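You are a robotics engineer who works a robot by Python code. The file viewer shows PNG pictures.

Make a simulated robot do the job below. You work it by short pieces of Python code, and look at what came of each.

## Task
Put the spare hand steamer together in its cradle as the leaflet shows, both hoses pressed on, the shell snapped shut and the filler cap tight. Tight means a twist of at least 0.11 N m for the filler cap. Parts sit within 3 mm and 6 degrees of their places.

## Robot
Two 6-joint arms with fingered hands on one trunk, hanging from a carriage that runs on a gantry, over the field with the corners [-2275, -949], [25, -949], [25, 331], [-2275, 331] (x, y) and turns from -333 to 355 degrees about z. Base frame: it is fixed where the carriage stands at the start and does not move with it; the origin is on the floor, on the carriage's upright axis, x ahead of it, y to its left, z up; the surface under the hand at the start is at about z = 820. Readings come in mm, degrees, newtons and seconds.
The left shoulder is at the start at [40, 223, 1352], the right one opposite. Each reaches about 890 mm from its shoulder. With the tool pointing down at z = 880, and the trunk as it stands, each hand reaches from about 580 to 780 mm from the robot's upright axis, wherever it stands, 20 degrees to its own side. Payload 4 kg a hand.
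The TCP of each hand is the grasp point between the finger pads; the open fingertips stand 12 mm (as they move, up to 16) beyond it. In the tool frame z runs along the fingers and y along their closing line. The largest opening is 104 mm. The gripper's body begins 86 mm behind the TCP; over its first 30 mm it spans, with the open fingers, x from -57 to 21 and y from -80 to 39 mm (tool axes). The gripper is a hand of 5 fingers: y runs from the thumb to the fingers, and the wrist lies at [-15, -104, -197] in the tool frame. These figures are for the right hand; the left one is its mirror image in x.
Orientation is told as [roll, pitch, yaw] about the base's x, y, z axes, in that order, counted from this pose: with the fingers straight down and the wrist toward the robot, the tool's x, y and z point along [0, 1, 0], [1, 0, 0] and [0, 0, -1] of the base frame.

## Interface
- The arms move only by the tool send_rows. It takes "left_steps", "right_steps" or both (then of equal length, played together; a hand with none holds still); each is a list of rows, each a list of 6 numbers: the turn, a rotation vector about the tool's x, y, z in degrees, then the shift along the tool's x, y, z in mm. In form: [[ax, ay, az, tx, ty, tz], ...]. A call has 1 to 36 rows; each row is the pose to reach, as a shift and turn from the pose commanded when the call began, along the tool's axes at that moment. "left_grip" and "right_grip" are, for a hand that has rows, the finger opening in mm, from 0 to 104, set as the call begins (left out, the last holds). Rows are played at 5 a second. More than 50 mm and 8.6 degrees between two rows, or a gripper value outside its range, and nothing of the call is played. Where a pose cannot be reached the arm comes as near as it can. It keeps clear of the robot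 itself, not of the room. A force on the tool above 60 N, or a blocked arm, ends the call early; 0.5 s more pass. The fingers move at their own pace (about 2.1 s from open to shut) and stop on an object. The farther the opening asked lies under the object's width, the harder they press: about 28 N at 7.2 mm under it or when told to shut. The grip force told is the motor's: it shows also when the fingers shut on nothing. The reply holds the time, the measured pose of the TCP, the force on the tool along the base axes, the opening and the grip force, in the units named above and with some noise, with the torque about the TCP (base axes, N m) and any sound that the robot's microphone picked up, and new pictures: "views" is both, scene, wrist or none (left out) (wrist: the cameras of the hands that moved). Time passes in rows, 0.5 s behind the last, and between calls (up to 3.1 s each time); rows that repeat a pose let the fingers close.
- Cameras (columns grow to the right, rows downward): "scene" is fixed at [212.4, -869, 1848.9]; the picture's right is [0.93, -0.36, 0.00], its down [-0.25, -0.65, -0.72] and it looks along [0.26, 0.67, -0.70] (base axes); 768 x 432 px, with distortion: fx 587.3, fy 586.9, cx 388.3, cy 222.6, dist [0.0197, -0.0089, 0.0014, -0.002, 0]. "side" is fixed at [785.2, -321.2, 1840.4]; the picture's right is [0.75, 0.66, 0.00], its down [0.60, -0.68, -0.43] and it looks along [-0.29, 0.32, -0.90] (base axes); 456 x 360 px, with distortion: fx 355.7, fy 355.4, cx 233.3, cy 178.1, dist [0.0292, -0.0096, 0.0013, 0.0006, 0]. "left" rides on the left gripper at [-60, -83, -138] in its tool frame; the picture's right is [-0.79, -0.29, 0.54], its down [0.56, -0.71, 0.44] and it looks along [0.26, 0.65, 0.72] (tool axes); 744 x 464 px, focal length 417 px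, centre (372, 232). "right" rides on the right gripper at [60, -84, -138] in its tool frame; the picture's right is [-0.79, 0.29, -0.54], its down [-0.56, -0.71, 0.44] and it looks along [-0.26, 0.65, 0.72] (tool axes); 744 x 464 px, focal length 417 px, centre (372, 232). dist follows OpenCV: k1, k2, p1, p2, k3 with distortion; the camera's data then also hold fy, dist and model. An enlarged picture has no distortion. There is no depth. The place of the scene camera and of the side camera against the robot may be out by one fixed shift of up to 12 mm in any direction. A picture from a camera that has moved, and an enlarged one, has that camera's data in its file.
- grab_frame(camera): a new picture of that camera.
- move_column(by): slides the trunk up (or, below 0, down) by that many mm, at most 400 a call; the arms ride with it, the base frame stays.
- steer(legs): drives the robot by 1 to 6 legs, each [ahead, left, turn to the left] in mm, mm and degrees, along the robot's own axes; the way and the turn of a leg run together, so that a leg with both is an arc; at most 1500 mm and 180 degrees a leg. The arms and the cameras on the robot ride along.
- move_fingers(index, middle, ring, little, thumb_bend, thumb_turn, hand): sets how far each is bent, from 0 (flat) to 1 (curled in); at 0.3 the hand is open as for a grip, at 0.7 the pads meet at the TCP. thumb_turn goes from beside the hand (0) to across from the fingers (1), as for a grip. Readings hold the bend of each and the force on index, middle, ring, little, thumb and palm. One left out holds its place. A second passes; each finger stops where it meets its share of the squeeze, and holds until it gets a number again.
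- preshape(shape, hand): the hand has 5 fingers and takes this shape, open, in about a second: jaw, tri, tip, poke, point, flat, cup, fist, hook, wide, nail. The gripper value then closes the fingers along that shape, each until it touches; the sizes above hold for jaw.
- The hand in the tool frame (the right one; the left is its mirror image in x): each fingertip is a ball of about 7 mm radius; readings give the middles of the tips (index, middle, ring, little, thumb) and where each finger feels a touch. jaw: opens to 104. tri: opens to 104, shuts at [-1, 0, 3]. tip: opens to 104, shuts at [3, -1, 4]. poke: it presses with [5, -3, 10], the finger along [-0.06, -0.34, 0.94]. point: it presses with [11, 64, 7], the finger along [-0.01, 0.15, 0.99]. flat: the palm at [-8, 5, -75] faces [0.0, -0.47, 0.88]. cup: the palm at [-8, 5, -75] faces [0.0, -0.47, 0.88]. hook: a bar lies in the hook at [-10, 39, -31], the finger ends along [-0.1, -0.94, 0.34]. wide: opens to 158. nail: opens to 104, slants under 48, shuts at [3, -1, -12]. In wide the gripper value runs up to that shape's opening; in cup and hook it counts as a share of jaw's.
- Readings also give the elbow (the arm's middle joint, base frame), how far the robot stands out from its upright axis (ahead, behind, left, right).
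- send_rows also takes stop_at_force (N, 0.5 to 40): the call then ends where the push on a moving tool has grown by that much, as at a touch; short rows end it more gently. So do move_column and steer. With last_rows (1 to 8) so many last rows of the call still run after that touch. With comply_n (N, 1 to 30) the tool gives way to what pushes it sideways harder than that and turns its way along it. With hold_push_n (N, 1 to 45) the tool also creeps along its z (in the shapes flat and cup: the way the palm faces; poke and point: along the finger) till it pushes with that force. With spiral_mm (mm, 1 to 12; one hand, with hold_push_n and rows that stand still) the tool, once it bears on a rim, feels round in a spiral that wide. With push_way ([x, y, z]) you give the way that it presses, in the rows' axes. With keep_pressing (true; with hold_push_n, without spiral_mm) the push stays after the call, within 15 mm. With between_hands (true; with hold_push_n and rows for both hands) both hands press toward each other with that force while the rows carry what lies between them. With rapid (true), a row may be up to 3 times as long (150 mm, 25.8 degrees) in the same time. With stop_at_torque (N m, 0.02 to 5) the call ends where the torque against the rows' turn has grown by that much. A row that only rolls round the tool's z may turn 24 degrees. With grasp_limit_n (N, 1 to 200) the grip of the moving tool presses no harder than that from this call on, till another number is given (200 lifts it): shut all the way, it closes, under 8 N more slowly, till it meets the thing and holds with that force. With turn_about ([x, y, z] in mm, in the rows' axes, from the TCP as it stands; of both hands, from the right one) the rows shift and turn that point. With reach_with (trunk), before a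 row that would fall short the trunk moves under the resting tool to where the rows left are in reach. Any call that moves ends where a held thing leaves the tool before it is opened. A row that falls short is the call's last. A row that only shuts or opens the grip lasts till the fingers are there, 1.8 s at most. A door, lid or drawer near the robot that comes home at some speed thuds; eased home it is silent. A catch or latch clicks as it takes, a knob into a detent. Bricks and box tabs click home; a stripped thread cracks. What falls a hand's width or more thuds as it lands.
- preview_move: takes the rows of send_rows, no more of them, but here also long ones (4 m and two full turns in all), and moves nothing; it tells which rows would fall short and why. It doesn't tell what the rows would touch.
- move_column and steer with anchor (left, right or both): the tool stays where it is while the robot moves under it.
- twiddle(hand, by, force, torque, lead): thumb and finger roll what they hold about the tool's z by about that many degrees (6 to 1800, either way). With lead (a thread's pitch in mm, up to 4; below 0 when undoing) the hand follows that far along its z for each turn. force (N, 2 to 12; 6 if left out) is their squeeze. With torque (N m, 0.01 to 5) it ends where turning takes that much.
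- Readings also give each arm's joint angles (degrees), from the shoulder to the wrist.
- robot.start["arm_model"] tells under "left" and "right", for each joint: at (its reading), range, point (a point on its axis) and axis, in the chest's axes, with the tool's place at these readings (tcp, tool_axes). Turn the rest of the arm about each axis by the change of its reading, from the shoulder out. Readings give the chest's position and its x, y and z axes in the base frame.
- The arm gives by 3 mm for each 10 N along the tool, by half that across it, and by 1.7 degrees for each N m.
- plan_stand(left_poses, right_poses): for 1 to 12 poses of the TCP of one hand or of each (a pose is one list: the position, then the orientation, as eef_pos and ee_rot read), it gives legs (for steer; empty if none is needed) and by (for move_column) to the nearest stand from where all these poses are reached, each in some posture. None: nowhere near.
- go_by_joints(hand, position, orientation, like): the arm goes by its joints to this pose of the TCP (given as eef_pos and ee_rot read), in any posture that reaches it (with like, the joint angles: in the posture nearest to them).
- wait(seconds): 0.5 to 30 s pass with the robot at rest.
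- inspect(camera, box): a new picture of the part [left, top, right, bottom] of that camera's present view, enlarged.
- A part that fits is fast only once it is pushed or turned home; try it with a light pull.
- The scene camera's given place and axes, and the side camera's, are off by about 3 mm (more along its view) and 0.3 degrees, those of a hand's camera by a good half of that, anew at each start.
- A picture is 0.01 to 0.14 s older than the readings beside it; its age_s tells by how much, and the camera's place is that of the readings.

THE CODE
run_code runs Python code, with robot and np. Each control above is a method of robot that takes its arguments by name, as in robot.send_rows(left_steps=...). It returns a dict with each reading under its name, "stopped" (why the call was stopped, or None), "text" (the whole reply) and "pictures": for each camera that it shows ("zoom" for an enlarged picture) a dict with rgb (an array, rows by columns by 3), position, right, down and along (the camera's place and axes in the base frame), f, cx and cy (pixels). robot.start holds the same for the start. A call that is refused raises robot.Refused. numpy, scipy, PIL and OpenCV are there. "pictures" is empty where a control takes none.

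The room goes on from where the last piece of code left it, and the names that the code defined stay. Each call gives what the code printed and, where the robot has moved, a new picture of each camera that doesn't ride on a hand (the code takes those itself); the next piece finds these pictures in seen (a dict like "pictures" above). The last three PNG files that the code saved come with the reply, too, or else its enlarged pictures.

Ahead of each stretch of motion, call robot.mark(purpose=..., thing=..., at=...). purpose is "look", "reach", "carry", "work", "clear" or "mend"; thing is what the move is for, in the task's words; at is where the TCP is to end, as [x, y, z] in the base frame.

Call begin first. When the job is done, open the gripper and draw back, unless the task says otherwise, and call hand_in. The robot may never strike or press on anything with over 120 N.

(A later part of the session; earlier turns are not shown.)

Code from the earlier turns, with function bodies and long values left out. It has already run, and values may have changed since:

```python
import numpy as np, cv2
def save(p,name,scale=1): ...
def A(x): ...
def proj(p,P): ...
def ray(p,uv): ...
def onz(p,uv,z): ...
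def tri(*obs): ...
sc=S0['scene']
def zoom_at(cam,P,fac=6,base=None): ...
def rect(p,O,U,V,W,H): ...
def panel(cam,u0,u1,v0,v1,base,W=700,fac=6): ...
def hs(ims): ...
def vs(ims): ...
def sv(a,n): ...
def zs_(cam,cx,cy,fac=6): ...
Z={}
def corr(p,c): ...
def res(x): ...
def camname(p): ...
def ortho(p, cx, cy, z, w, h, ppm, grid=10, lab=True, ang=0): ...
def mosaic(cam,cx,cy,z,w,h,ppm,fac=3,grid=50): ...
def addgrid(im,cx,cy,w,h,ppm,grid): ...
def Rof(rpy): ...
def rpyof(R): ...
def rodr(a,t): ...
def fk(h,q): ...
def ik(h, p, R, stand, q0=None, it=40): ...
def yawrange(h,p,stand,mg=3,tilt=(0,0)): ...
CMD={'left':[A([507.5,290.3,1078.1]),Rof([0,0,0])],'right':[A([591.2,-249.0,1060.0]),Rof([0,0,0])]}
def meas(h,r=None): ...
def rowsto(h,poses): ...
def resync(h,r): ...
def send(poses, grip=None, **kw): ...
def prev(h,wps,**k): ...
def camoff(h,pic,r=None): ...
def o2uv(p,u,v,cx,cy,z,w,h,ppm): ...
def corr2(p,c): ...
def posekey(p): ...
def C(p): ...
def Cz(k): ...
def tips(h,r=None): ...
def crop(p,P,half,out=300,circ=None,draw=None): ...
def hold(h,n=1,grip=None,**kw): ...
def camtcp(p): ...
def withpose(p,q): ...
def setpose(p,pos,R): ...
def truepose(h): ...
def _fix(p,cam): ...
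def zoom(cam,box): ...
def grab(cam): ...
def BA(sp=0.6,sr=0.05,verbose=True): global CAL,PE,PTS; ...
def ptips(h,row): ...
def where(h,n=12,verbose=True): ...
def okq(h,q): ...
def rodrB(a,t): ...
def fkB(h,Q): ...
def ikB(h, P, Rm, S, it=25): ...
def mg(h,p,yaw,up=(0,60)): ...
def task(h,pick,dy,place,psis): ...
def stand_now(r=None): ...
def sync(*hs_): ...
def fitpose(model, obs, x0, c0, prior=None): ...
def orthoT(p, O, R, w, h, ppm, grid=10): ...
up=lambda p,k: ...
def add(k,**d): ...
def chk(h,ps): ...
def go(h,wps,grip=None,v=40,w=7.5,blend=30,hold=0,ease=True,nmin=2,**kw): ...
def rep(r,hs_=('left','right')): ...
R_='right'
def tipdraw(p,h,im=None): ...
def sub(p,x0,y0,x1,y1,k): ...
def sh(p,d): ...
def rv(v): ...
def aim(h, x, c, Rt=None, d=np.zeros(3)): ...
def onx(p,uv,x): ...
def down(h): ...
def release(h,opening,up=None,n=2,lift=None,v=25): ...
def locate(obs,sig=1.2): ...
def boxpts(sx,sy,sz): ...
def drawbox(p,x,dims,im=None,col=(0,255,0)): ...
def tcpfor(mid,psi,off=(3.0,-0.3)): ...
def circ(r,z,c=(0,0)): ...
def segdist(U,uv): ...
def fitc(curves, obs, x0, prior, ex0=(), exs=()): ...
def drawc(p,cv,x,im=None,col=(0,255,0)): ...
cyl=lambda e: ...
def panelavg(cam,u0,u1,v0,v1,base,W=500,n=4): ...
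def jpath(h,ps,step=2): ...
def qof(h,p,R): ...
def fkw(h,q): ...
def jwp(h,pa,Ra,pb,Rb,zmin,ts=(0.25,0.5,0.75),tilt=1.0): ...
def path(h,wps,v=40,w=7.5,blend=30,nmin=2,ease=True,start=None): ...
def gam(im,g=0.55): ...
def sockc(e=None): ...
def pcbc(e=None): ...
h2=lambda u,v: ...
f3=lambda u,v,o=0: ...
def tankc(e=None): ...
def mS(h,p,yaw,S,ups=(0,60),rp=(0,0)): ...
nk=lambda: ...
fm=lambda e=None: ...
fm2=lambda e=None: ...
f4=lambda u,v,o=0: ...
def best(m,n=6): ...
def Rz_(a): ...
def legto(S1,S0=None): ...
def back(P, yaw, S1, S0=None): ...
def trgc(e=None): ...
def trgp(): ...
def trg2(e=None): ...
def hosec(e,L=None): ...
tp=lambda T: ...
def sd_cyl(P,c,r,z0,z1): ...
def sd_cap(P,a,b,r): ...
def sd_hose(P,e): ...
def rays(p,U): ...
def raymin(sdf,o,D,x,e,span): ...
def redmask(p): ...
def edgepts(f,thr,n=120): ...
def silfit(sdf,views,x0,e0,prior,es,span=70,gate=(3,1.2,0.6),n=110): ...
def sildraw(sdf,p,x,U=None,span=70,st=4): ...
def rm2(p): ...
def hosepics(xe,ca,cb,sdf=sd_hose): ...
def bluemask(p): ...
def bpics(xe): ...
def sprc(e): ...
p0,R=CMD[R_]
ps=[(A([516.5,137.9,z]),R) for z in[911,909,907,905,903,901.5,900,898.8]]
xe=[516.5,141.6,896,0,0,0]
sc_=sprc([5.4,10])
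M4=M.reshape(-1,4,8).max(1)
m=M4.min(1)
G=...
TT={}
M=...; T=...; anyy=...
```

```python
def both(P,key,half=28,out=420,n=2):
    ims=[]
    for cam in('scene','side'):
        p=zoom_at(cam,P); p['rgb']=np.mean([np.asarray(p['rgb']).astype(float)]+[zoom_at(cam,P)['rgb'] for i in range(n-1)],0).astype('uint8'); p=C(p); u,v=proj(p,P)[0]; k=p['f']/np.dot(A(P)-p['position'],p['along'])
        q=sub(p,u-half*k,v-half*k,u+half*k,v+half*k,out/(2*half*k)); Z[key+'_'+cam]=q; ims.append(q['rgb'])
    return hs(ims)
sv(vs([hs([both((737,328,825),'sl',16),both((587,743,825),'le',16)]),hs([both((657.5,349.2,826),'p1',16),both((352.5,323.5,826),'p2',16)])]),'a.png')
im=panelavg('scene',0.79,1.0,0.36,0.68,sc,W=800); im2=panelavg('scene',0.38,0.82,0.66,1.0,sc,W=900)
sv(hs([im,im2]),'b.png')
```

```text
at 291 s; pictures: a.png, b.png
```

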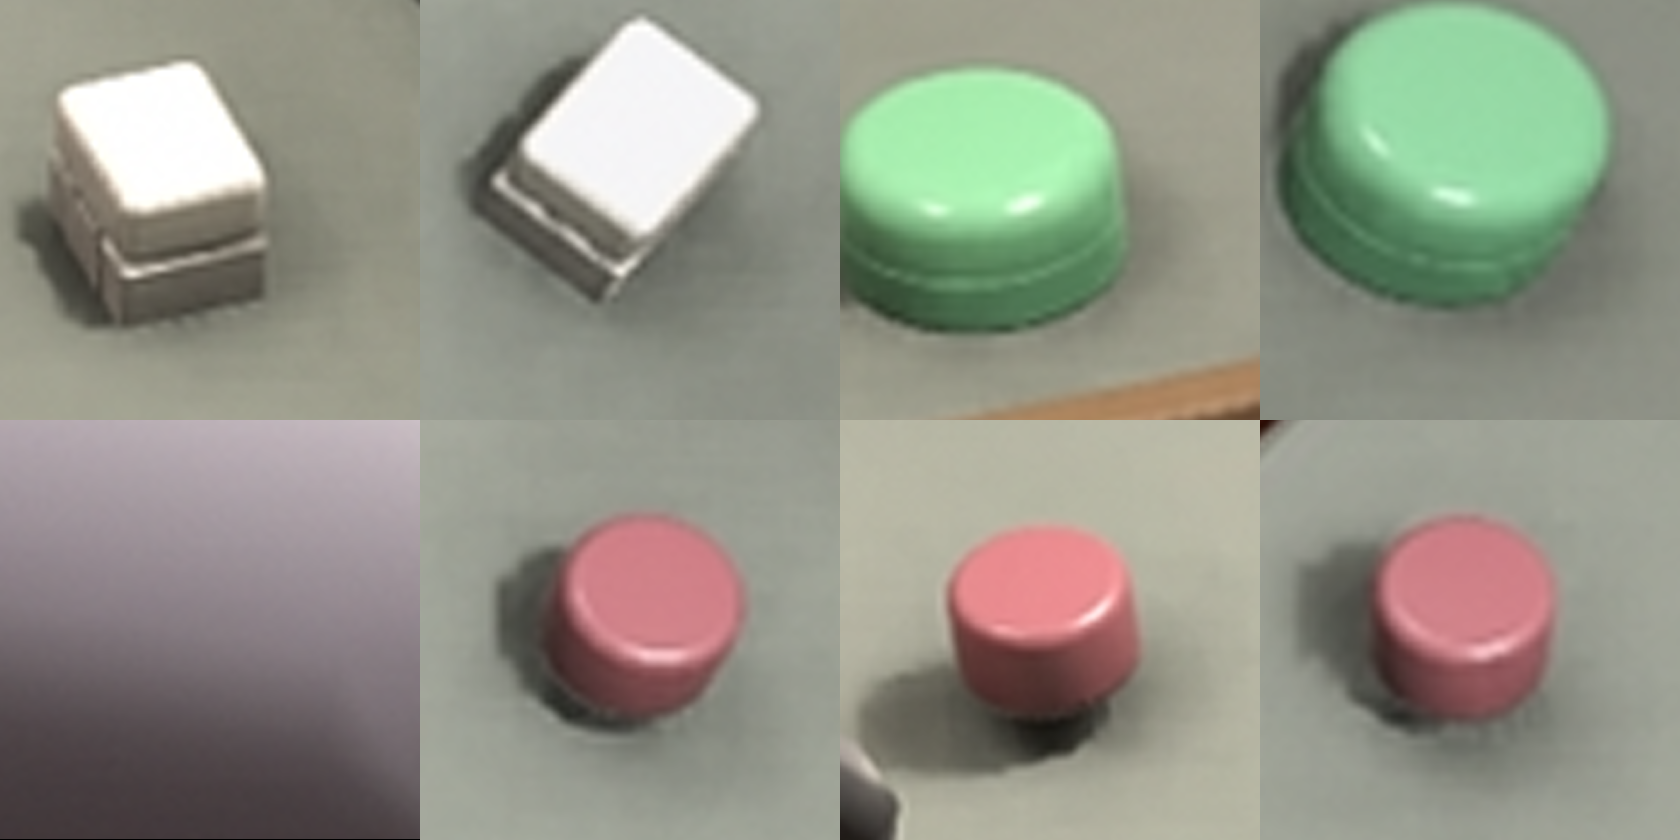

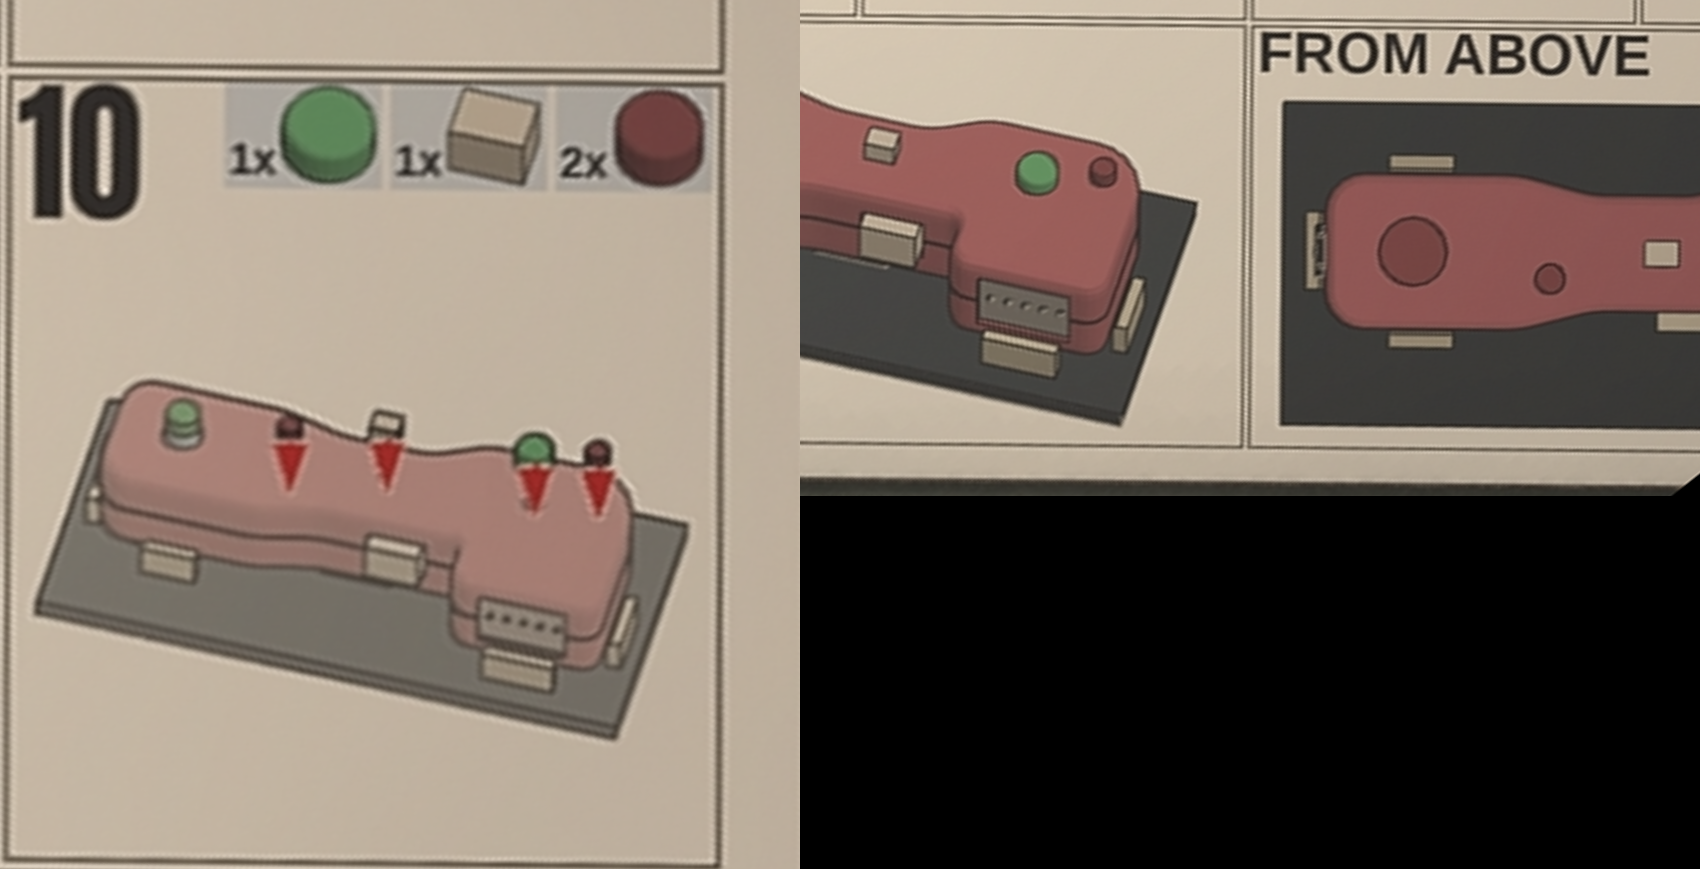

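```python
L_='left'
G=A([[x,y,hd,z] for x in(-110,-90,-70,-50,-30) for y in (260,290,320) for hd in (-60,-56,-52,-48,-44) for z in(1350,1375,1400,1425,1450,1480)]); MG={}
h=L_
anyy=lambda P,ys=(30,0,-30,-60,-90),up=(0,50): np.max([mg(h,P,y,up) for y in ys],0)
T={}
T['shell']=np.minimum(mg(h,(645,545,850),0,(0,100)),mg(h,(532,185,895),0,(0,60)))
T['press']=np.minimum(anyy((531,60,905)),anyy((531,320,905)))
T['lens']=np.minimum(anyy((587,743,833)),anyy((545,95,905))); T['slider']=np.minimum(anyy((737,328,833),(0,),(0,30)),anyy((540,182,905),(0,)))
T['plug1']=np.minimum(anyy((657,349,833)),anyy((556,61,905))); T['plug2']=np.minimum(anyy((352,323,833)),anyy((528,229,905))); T['cap']=anyy((403,-128,845))
T['screw']=np.minimum(mg(h,(532,296,925),-80,(0,30)),mg(h,(532,296,925),10,(0,30)))
M=np.stack(list(T.values()),1); print(list(T))
m=M.min(1)
for i in np.argsort(-m)[:5]: print(G[i],np.round(M[i]))
m=M[:,[0,1,2,3,4,5,7]].min(1); print('no cap')
for i in np.argsort(-m)[:5]: print(G[i],np.round(M[i]))
M4=M.reshape(-1,6,8).max(1); m=M4.min(1); print('column free')
for i in np.argsort(-m)[:8]: print(G[6*i,:3],np.round(M4[i]),M.reshape(-1,6,8)[i].argmax(0))
```

```text
['shell', 'press', 'lens', 'slider', 'plug1', 'plug2', 'cap', 'screw']
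[ -50.  290.  -48. 1450.] [11. 33.  8.  5. 32. 26.  1. 33.]
[ -30.  290.  -52. 1480.] [ 8. 34. -1.  6. 30. 23.  2. 26.]
[ -70.  260.  -44. 1425.] [ 9. 32. 10. -0. 33. 24. -1. 31.]
[ -30.  260.  -48. 1480.] [ 8. 34. -2.  1. 29. 24. -4. 30.]
[ -30.  320.  -56. 1480.] [ 0. 34.  3.  9. 31. 23. -5. 22.]
no cap
[ -30.  290.  -44. 1450.] [12. 27. 12. 10. 29. 25. -8. 31.]
[ -30.  320.  -48. 1450.] [ 13.  29.  10.  13.  31.  24. -15.  31.]
[ -50.  290.  -44. 1425.] [ 7. 29. 12. 11. 30. 23. -5. 34.]
[ -30.  260.  -44. 1450.] [ 13.  30.   7.  13.  32.  25. -11.  35.]
[ -50.  320.  -44. 1425.] [ 10.  26.  13.   6.  28.  23. -20.  29.]
column free
[-110.  320.  -52.] [15. 37. 11. 19. 38. 32. 15. 38.] [4 3 3 0 0 5 0 5]
[-110.  290.  -48.] [15. 37. 11. 15. 36. 35. 13. 40.] [4 3 3 0 0 5 1 5]
[-110.  320.  -48.] [18. 35. 15. 11. 33. 38. 10. 39.] [3 2 3 0 1 5 0 4]
[-110.  260.  -44.] [19. 35. 13. 10. 34. 37.  9. 41.] [3 3 2 0 0 5 2 5]
[-70. 320. -52.] [12. 36.  9. 28. 37. 31. 10. 36.] [5 4 4 1 2 5 2 5]
[-90. 290. -48.] [15. 36. 11. 26. 36. 34.  9. 39.] [4 4 3 0 2 5 2 5]
[-90. 320. -52.] [15. 37.  9. 25. 38. 32. 13. 37.] [4 4 4 0 2 5 1 5]
[-90. 320. -48.] [19. 33. 15. 23. 35. 36.  9. 38.] [4 3 3 0 2 5 0 4]
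at 291 s; pictures: none, as the robot has not moved
```

```python
robot.mark(purpose='clear',thing='spring',at=[400,40,1030])
p0,R=CMD[R_]
ps=[(p0,R)]*3+path(R_,[(p0+A([0,0,30]),None),((470,100,985),(0,0,70)),((390,20,1030),(0,0,45))],v=36,blend=[14,40])
jpath(R_,ps,3); chk(R_,ps); r=send({R_:ps},20)
Z['in_s']=zoom_at('scene',[525,165,885]); Z['in_d']=zoom_at('side',[525,165,885])
xe=[516.4,141.7,883,0,0,0]; sc_=sprc([5.4,10]); xs_=[516.5,141.6,892.7,0,0,0]
sv(hs([drawc(q_,sc_,xs_,drawc(q_,trg2(),xe)) for q_ in(sub(Cz('in_s'),260,90,480,330,3.4),sub(Cz('in_d'),100,60,340,300,3.4))]),'a.png')
S3=[-95,315,-49,1435]; print(legto(S3), stand_now()); sync(L_)
```

```text
1 [516. 138. 899.] 88 [  6.  23.  95.  36. -66. -22.] 0.0 46
4 [516. 138. 912.] 88 [  6.  24.  97.  37. -67. -20.] 0.0 47
7 [474. 103. 977.] 72 [ -3.  22. 118.  21. -76.   5.] 0.1 26
10 [ 411.   41. 1018.] 52 [-11.   6. 136.  -5. -90.  16.] 0.1 8
12 [ 390.   20. 1030.] 45 [-12.  -4. 140. -15. -92.  14.] 0.0 4
right t 295.1 pos [ 390.5   18.4 1028.5] rot [ 0.1 -0.1 45.1] d [ 0.5 -1.6 -1.5] F [-0.1  0.3  0.5] T [0.01 0.01 0.01] open 23.0 ff [0.1, 0.0, 0.0, 0.0, 0.0, 0.0]
[5.3, 592.5, -115.1] [-25.6, -178.0, 66.05961677526409, 1394.1]
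where left [-187.88  451.59 1100.91] [-0.12  0.01 66.27] was [ -31.7   602.14 1129.92] read [-188.   451.5 1101.6] rms 0.29 tips [[-9.9, 44.0, 3.9], [10.0, 44.9, 3.7], [0.1, -45.9, 2.9]]
at 295 s; pictures: scene, side, a.png
```

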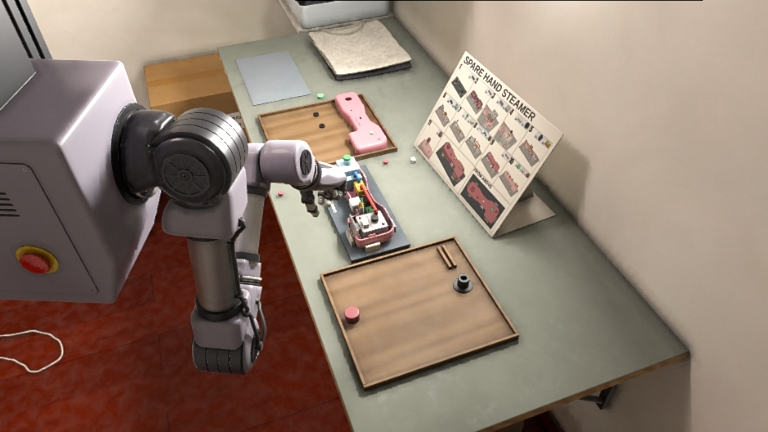

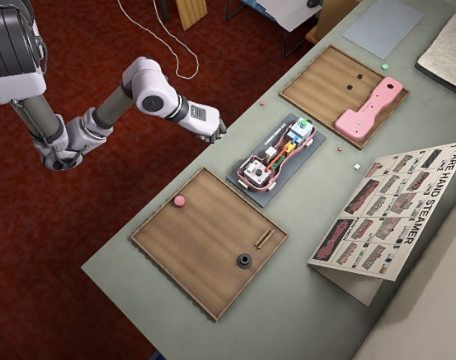

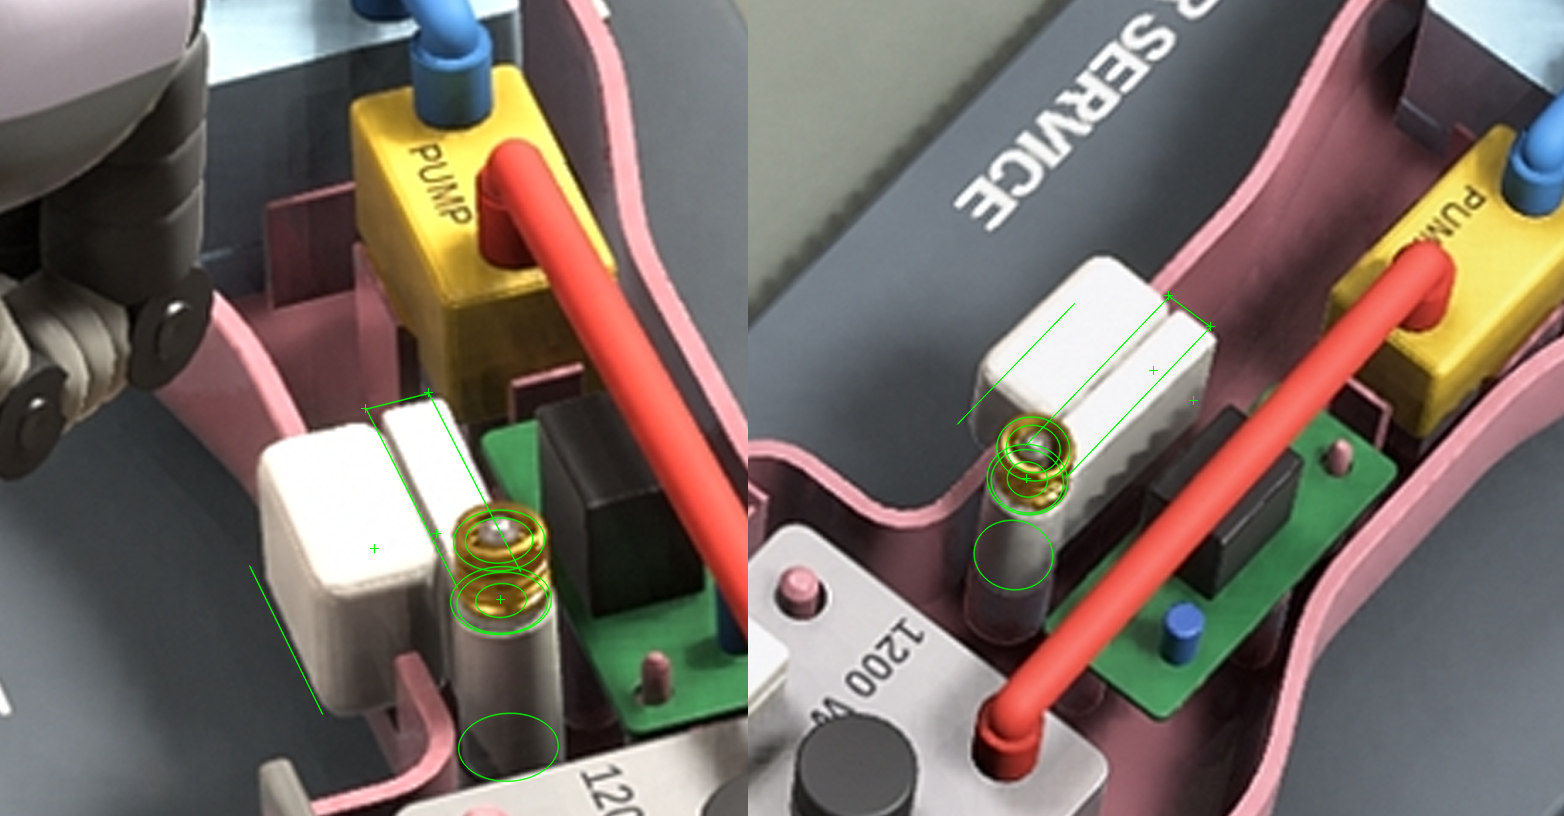

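```python
rows=[]
for v0,v1 in[(0.04,0.37),(0.36,0.69)]:
    rows.append(hs([panelavg('scene',u0,u0+0.25,v0,v1,sc,W=470,n=2) for u0 in(0,0.25,0.5,0.75)]))
sv(vs(rows),'a.png')
Z['all_d']=zoom_at('side',[531,190,880],3.3); sv(up(Z['all_d'],2),'b.png')
```

```text
at 295 s; pictures: a.png, b.png
```

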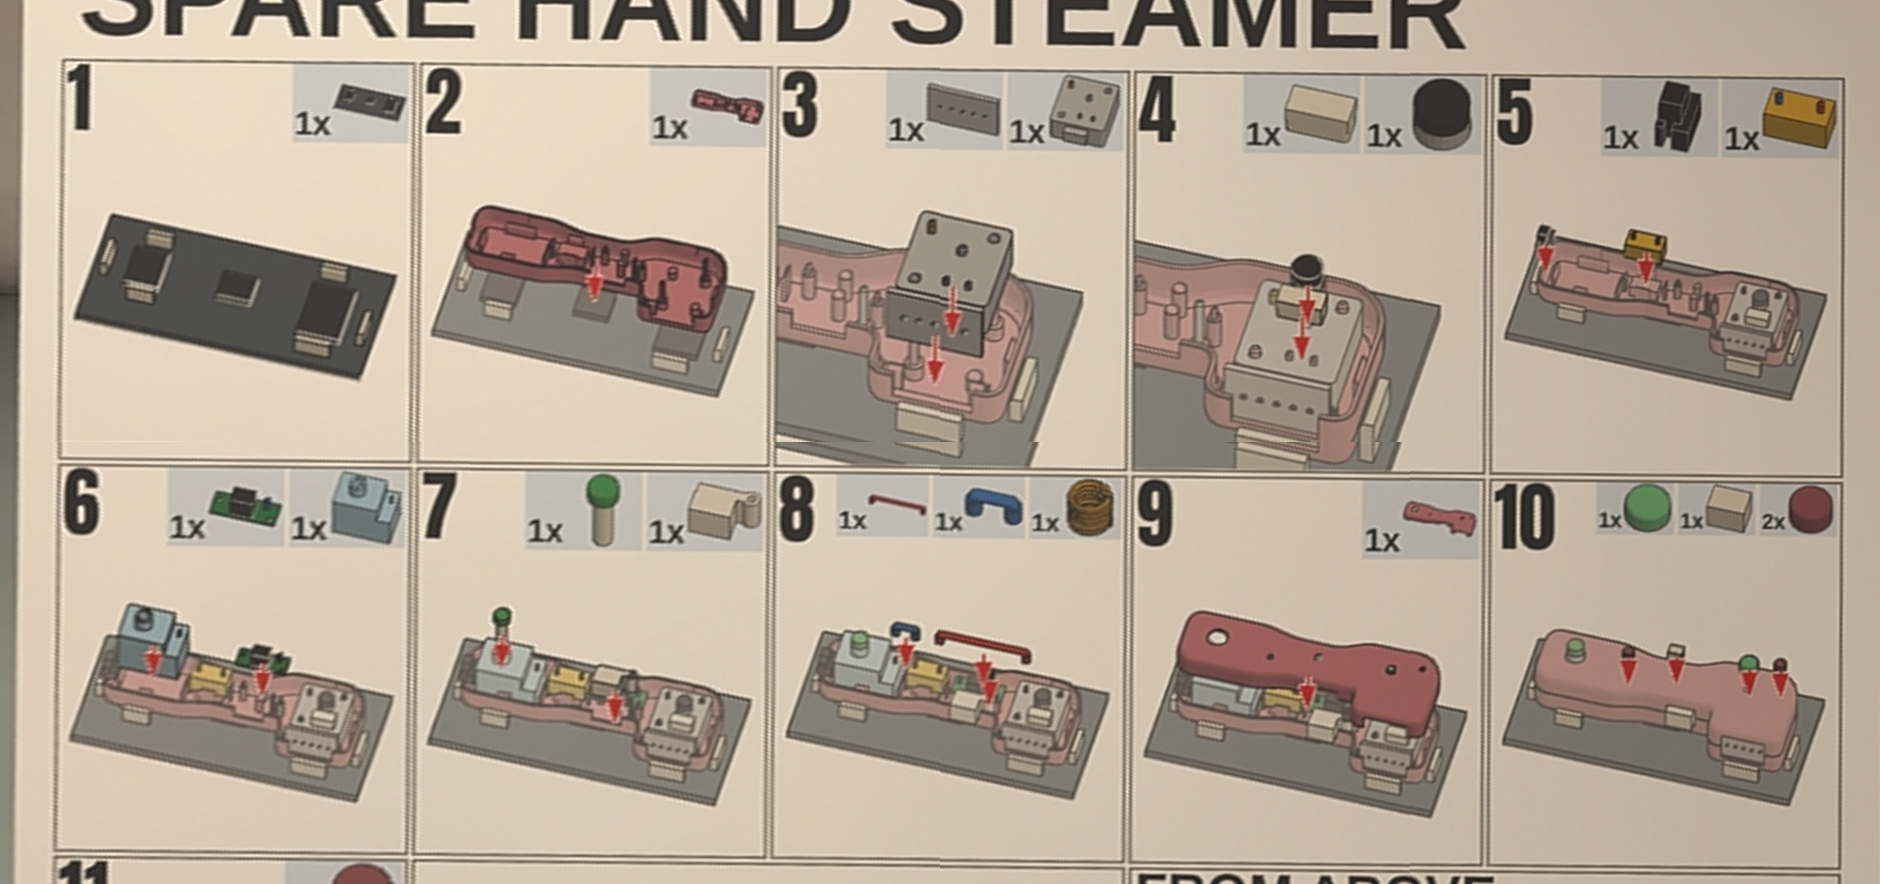

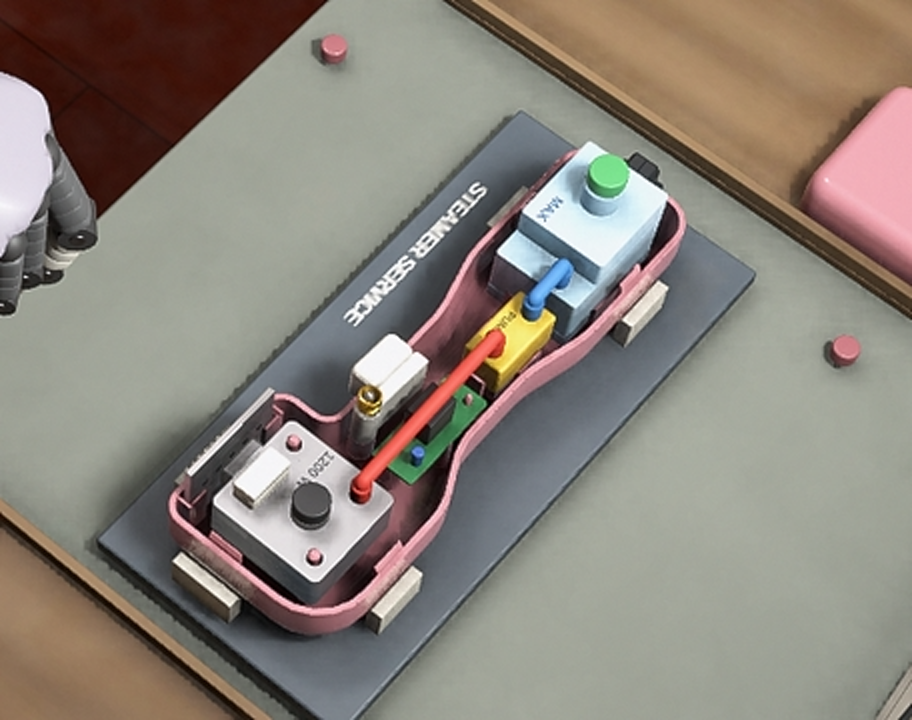

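```python
def avgz(cam,P,fac=6,n=3):
    p=zoom_at(cam,P,fac); p['rgb']=np.mean([np.asarray(p['rgb']).astype(float)]+[zoom_at(cam,P,fac)['rgb'] for i in range(n-1)],0).astype('uint8'); return p
Z['ls_d1']=avgz('side',[528,95,870]); Z['ls_d2']=avgz('side',[531,200,870]); Z['ls_d3']=avgz('side',[531,290,870])
Z['ls_s1']=avgz('scene',[528,95,870]); Z['ls_s2']=avgz('scene',[531,270,870])
a=hs([ortho(Cz('ls_d3'),528,295,870.3,100,120,6),ortho(Cz('ls_d2'),528,195,870.3,100,120,6),ortho(Cz('ls_d1'),528,90,870.3,110,120,6)])
b=hs([ortho(Cz('ls_s2'),528,270,870.3,150,120,6),ortho(Cz('ls_s1'),528,115,870.3,160,120,6)])
sv(a,'a.png'); sv(b,'b.png')
```

```text
at 295 s; pictures: a.png, b.png
```

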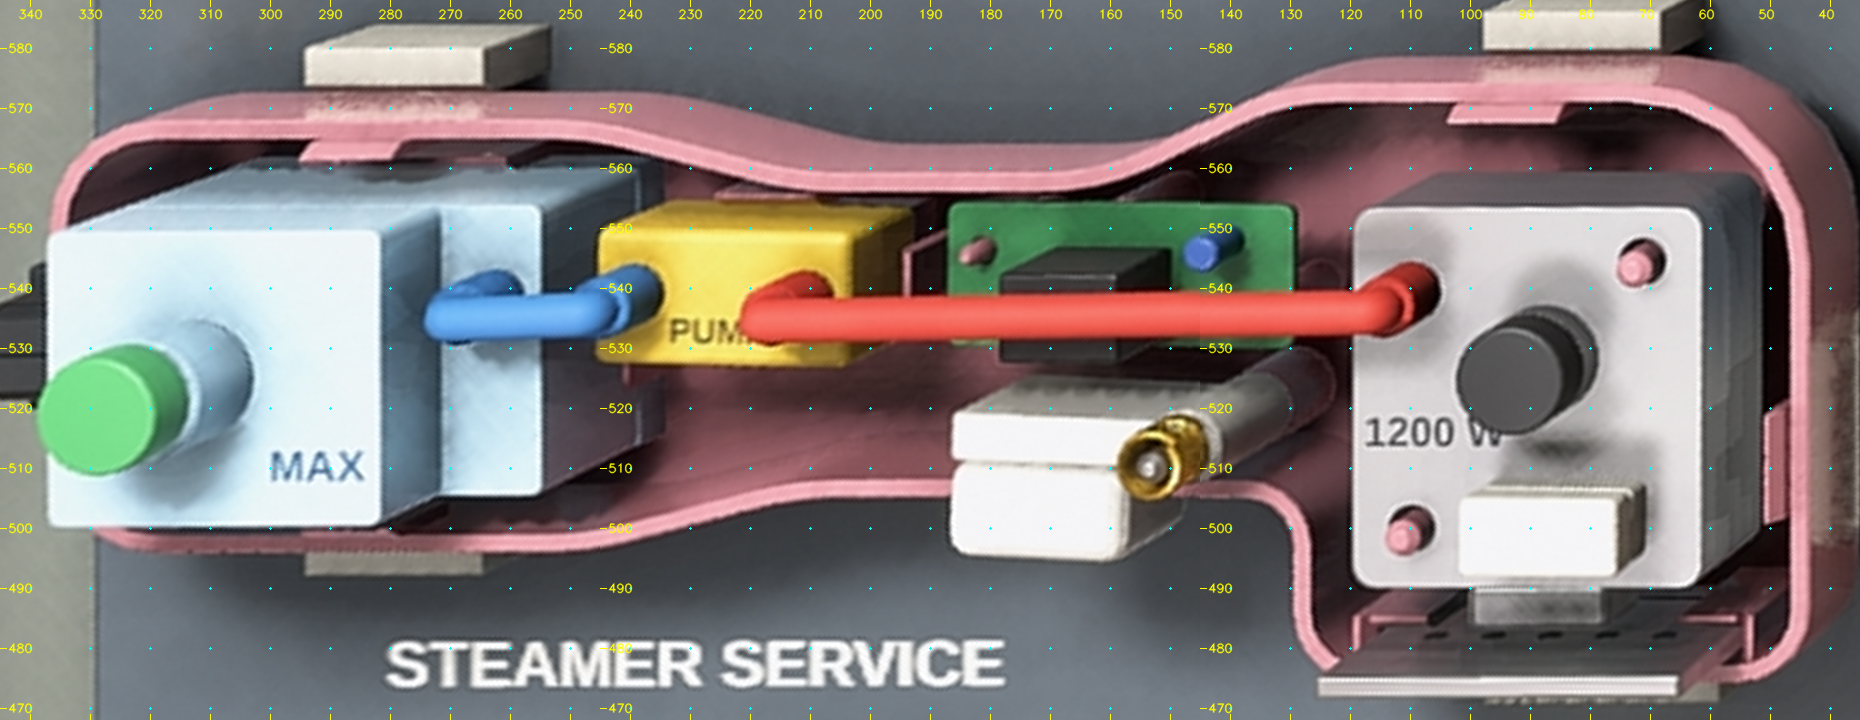

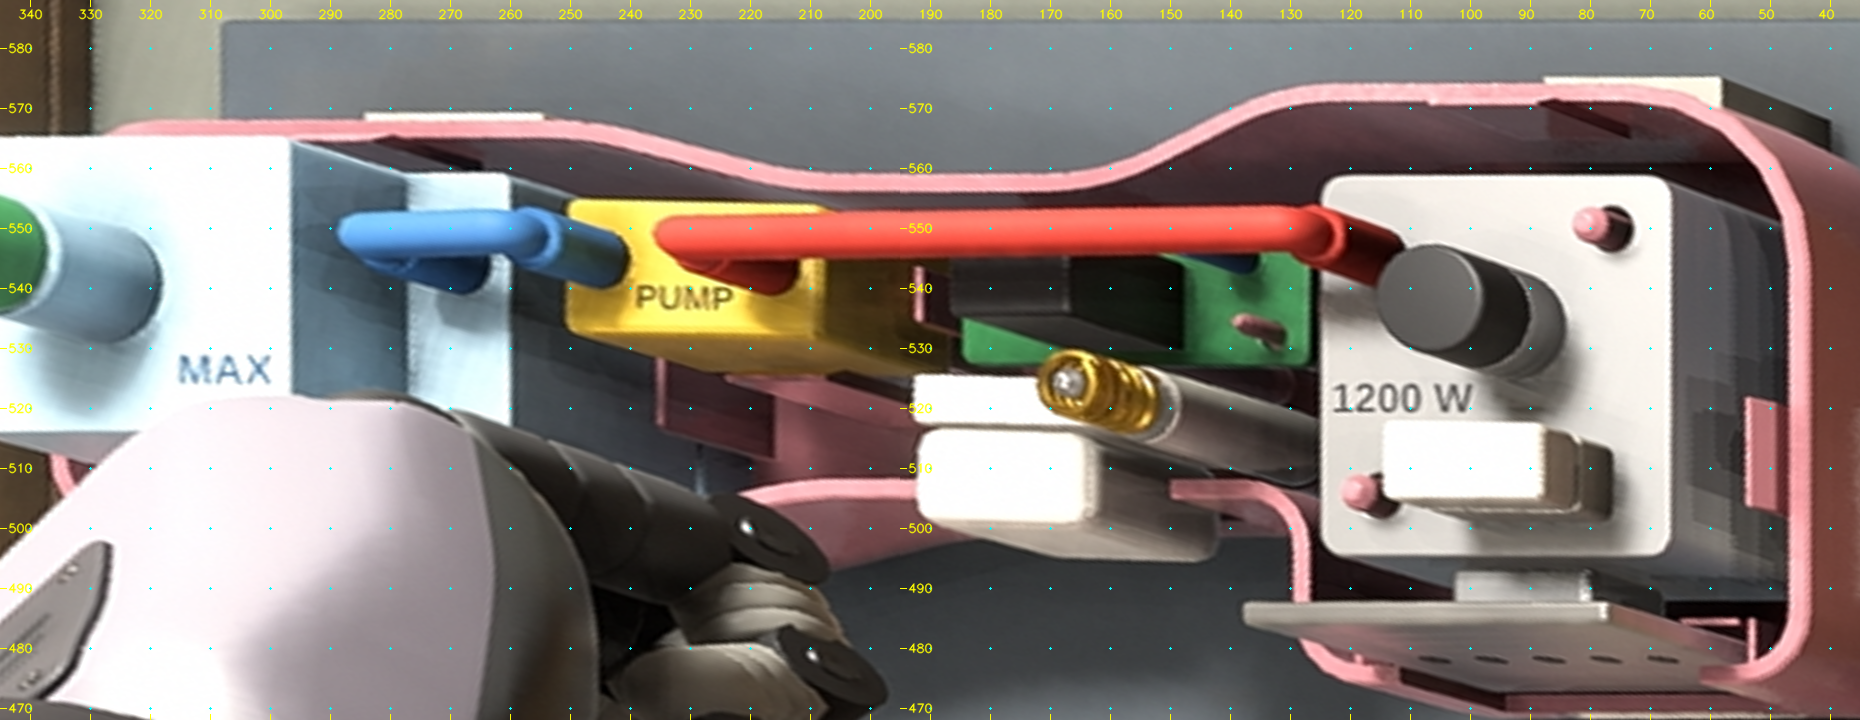

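```python
OL=A([(548,337),(555,336.3),(563,331),(567,322),(568,310),(568,280),(568,252),(567,243),(564.5,232),(561,220),(559.4,208),(559.2,190),(559.2,170),(560,161),(563,152),(568,142),(572,133),(573.8,124),(574,100),(574,77),(573,66),(569,56),(562,48),(552,43.8),(543,43.2),(515,43.2),(487,43.2),(479,44.6),(475,49),(473.6,56),(473.6,86),(473.6,117),(475,124),(479,128),(485,129.6),(496,129.8),(502,131.5),(504.5,135),(505,142),(505,170),(505,203),(503.5,218),(500.5,229),(497.5,240),(496,252),(496,280),(496,312),(497,323),(501,331),(508,336.3),(516,337),(532,337)])
from scipy.interpolate import PchipInterpolator
from scipy import ndimage
Q=np.vstack([OL,OL[:1]]); t=np.r_[0,np.cumsum(np.linalg.norm(np.diff(Q,axis=0),axis=1))]
OLs=PchipInterpolator(t,Q)(np.linspace(0,t[-1],500))-A([532,185])
res_=0.2; X0g,Y0g=-110,-200; NX,NY=int(200/res_),int(400/res_)
m=np.zeros((NY,NX),'uint8'); cv2.fillPoly(m,[np.round((OLs-[X0g,Y0g])/res_*16).astype(np.int32)],1,shift=4)
SD2=ndimage.gaussian_filter((ndimage.distance_transform_edt(1-m)-ndimage.distance_transform_edt(m))*res_+0.1,2)
def sd2(P):
    c=np.stack([(P[...,1]-Y0g)/res_,(P[...,0]-X0g)/res_]); return ndimage.map_coordinates(SD2,c,order=1,mode='nearest')
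def sd_up(P,e):
    H,rr,g=e; a=sd2(P)-g; z=P[...,2]
    a1=a+rr; b1=z-H+rr; top=np.minimum(np.maximum(a1,b1),0)+np.hypot(np.maximum(a1,0),np.maximum(b1,0))-rr
    return np.where(z<0,np.where(a>0,np.hypot(a,z),-z),np.maximum(top,-z))
def raymin(sdf,o,D,x,e,span):
    R=rv(x[3:6]); ol=(A(o)-x[:3])@R; Dl=D@R
    t0=-(Dl@ol)
    if span>100: t0=(15-ol[2])/Dl[:,2]; span=50
    T=t0[:,None]+np.linspace(-span,span,61)[None]
    for it in range(3):
        v=sdf(ol+T[...,None]*Dl[:,None,:],e); i=v.argmin(1); tc=T[np.arange(len(T)),i]; st=T[0,1]-T[0,0]
        T=tc[:,None]+np.linspace(-st,st,11)[None]
    return v.min(1)
def pinkmask(p):
    a=cv2.GaussianBlur(np.asarray(p['rgb']).astype('float32'),(0,0),1.0); return (a[...,2]-a[...,1]+0.35*(a[...,0]-a[...,1]))/(a.sum(-1)/3+15)
Z['u_d']=avgz('side',[640,548,850],3.2); Z['u_s']=avgz('scene',[640,548,850],3.4)
P=[sub(Cz('u_d'),80,60,370,330,3),sub(Cz('u_s'),230,40,560,400,2.3)]
views=[(p,edgepts(pinkmask(p),0.09)) for p in P]
xu,V=silfit(sd_up,views,[648.3,541.5,825,0,0,0],[31,7,0],[5,5,2,1,1,5],[3,3,.5],span=200,gate=(3,1.5,0.8),n=200)
sv(hs([sildraw(sd_up,p,xu,U,span=200) for p,U,D in V]),'a.png')
```

```text
sil [648.1  540.92 826.25  -0.06  -0.66   0.16  29.44   4.55  -1.58] rms 0.34 [214, 215]
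at 295 s; pictures: a.png
```

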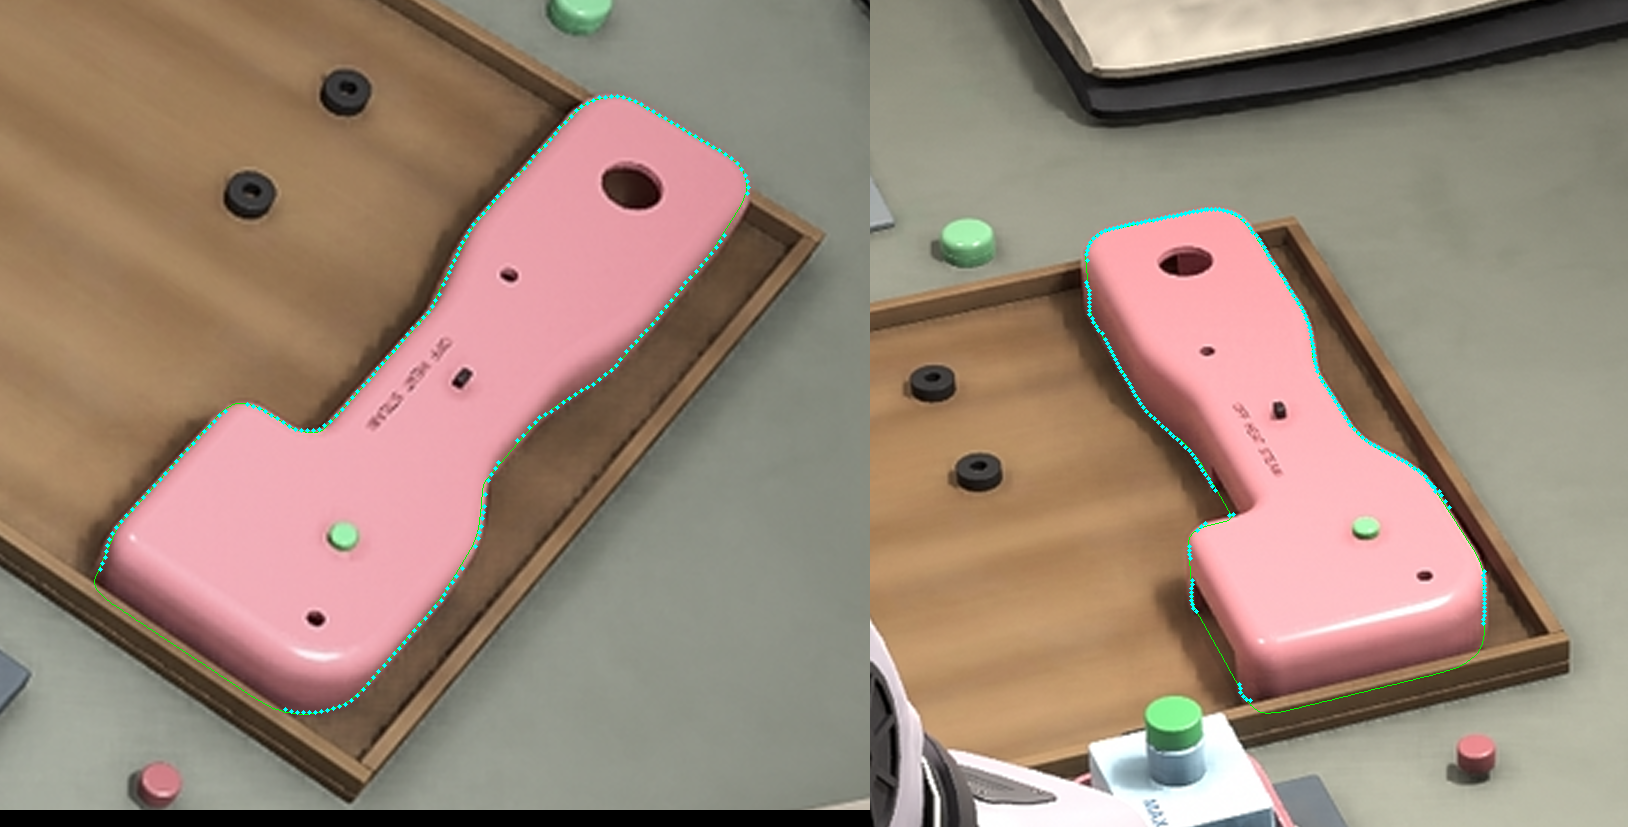

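```python
UF={'big':(648.3,652.5,856),'h1':(636.3,588.05,856.4),'stub':(648,536.1,861.3),'led':(653.3,452.8,859.6),'h2':(664.5,420,856.5)}
ims=[]
for cam in('scene','side'):
    row=[]
    for n,P in UF.items():
        p=C(avgz(cam,P,6,2)); Z['uf_'+n+cam]=p; row.append(crop(p,P,15,360,{'big':12,'h1':3,'h2':3,'led':5,'stub':3}[n]))
    ims.append(hs(row))
sv(vs(ims),'a.png')
```

```text
at 295 s; pictures: a.png
```

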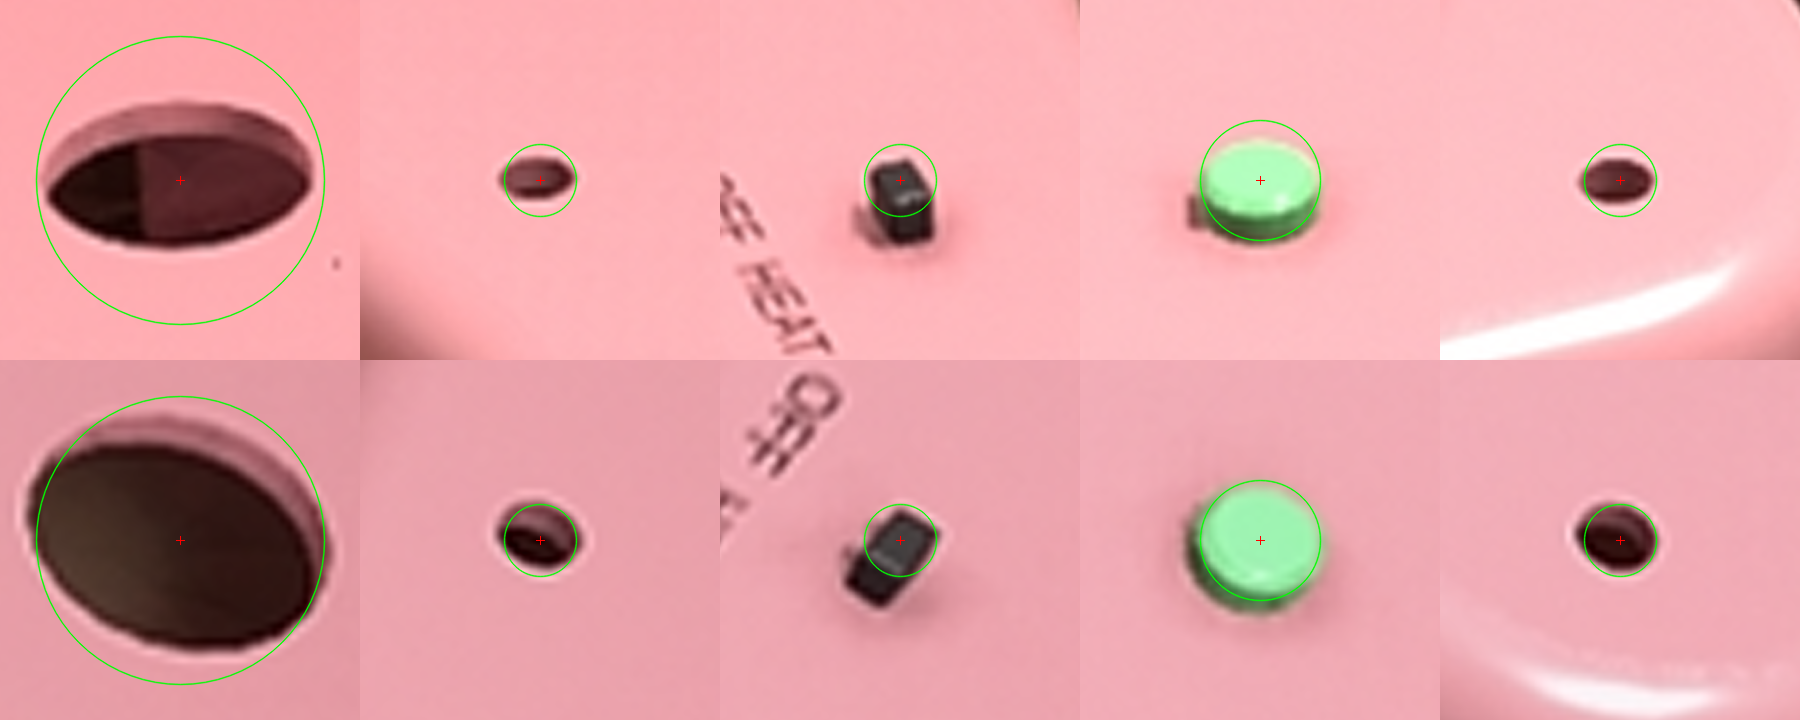

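```python
UO=A([648.1,541.2,825.3])
UM={'big':A([648.2,652.9,856.2])-UO,'h1':A([636.2,588.3,856.5])-UO,'stub':A([648.1,536.2,861.3])-UO,'led':A([653.3,452.8,859.6])-UO,'h2':A([664.3,420.1,856.6])-UO}
robot.mark(purpose='reach',thing='upper shell',at=[649,551,849])
r=robot.steer(legs=[legto(S3)]); rep(r); print(stand_now())
r=robot.move_column(by=S3[3]-stand_now()[3]); rep(r); sync(); print(stand_now())
UG=A([649.2,551.0,849.0])
ps=path(L_,[((610,420,1040),(0,0,-15)),(UG+A([0,-4,90]),(0,0,0)),(UG+A([0,0,32]),(0,0,0.1))],v=45,blend=[80,30]); jpath(L_,ps); chk(L_,ps)
```

```text
left t 300.6 pos [ 548.2  179.5 1100.6] rot [ -0.1   0.  -49.8] d [ 736.08 -272.09   -0.31] F [-0.1  0.1 -0.9] T [-0.01 -0.02  0.01] open 76.0 ff [0.0, 0.0, 0.1, 0.1, 0.0, 0.0]
right t 300.6 pos [ -93.5 -152.5 1028.7] rot [  0.    0.  -70.8] d [-483.5 -172.5   -1.3] F [-0.2 -0.3  0.1] T [-0.01  0.    0.01] open 23.0 ff [0.0, 0.1, 0.0, 0.1, 0.1, 0.1]
   >  {'cut short': 'leg 1'}
[-90.0, 307.0, -49.93253818861664, 1394.0]
left t 301.7 pos [ 549.2  179.9 1141.3] rot [ -0.1   0.  -49.9] d [ 737.08 -271.69   40.39] F [0.5 1.  0. ] T [-0.01  0.   -0.01] open 76.0 ff [0.1, 0.0, 0.1, 0.0, 0.1, 0.1]
right t 301.7 pos [ -93.  -153.1 1069.7] rot [  0.    0.  -70.8] d [-483.  -173.1   39.7] F [-0.1 -0.4 -0.6] T [-0.02  0.01 -0.01] open 23.0 ff [0.0, 0.0, 0.0, 0.0, 0.0, 0.0]
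where left [ 548.96  178.86 1141.76] [ -0.1   -0.02 -49.72] was [-187.88  451.59 1100.91] read [ 549.2  179.9 1141.3] rms 0.28 tips [[-10.2, 44.1, 3.8], [9.9, 45.0, 3.8], [-0.0, -45.9, 2.8]]
where right [ -93.   -151.68 1069.98] [  0.11   0.02 -70.81] was [ 390.   20. 1030.] read [ -93.  -153.1 1069.7] rms 0.28 tips [[7.0, 17.0, 4.0], [-10.1, 18.0, 3.0], [-0.0, -17.9, 2.0]]
[-88.0, 308.0, -49.94499623936173, 1434.2]
1 [ 553.  195. 1135.] -47 [  9.  41. 119.  34. -85.  20.] 0.0 25
3 [ 571.  265. 1105.] -37 [-12.  64. 120.  37. -64.  44.] 0.0 24
4 [ 581.  304. 1089.] -32 [-22.  72. 119.  36. -56.  56.] 22.3 25
5 [ 591.  344. 1072.] -26 [-24.  70. 118.  38. -55.  56.] 67.4 26
6 [ 601.  382. 1055.] -21 [-26.  69. 116.  40. -54.  56.] 98.2 28
7 [ 611.  419. 1034.] -16 [-40.  79. 109.  27. -41.  79.] 68.7 26
8 [ 621.  455. 1011.] -11 [-43.  77. 104.  29. -37.  79.] 84.1 23
9 [631. 489. 985.] -7 [-49.  78.  95.  18. -30.  95.] 41.2 17
10 [642. 522. 959.] -3 [-58.  83.  85.   2. -22. 120.] 2.3 8
11 [649. 547. 924.] 0 [-37.  64.  81.  19. -29.  81.] 0.0 29
13 [649. 551. 881.] 0 [-26.  53.  72.  20. -29.  65.] 0.0 40
Traceback (most recent call last):
  File "code209", line 7, in <module>
    ps=path(L_,[((610,420,1040),(0,0,-15)),(UG+A([0,-4,90]),(0,0,0)),(UG+A([0,0,32]),(0,0,0.1))],v=45,blend=[80,30]); jpath(L_,ps); chk(L_,ps)
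                                                                                                                                    ~~~^^^^^^^
  File "code50", line 5, in chk
    if 'every row' not in t: raise Exception(t)
                             ^^^^^^^^^^^^^^^^^^
Exception: left hand would fall short: row 4, 5, 6, 7, 8, 9, 10, 11, 12, 13 (row 4: the arm can't take that pose from this posture; short by 20.0 mm and 3.0 degrees; another posture of the arm reaches the last pose; with reach_with the robot looks for a place from which the rows are in reach)
at 302 s; pictures: scene, side
```

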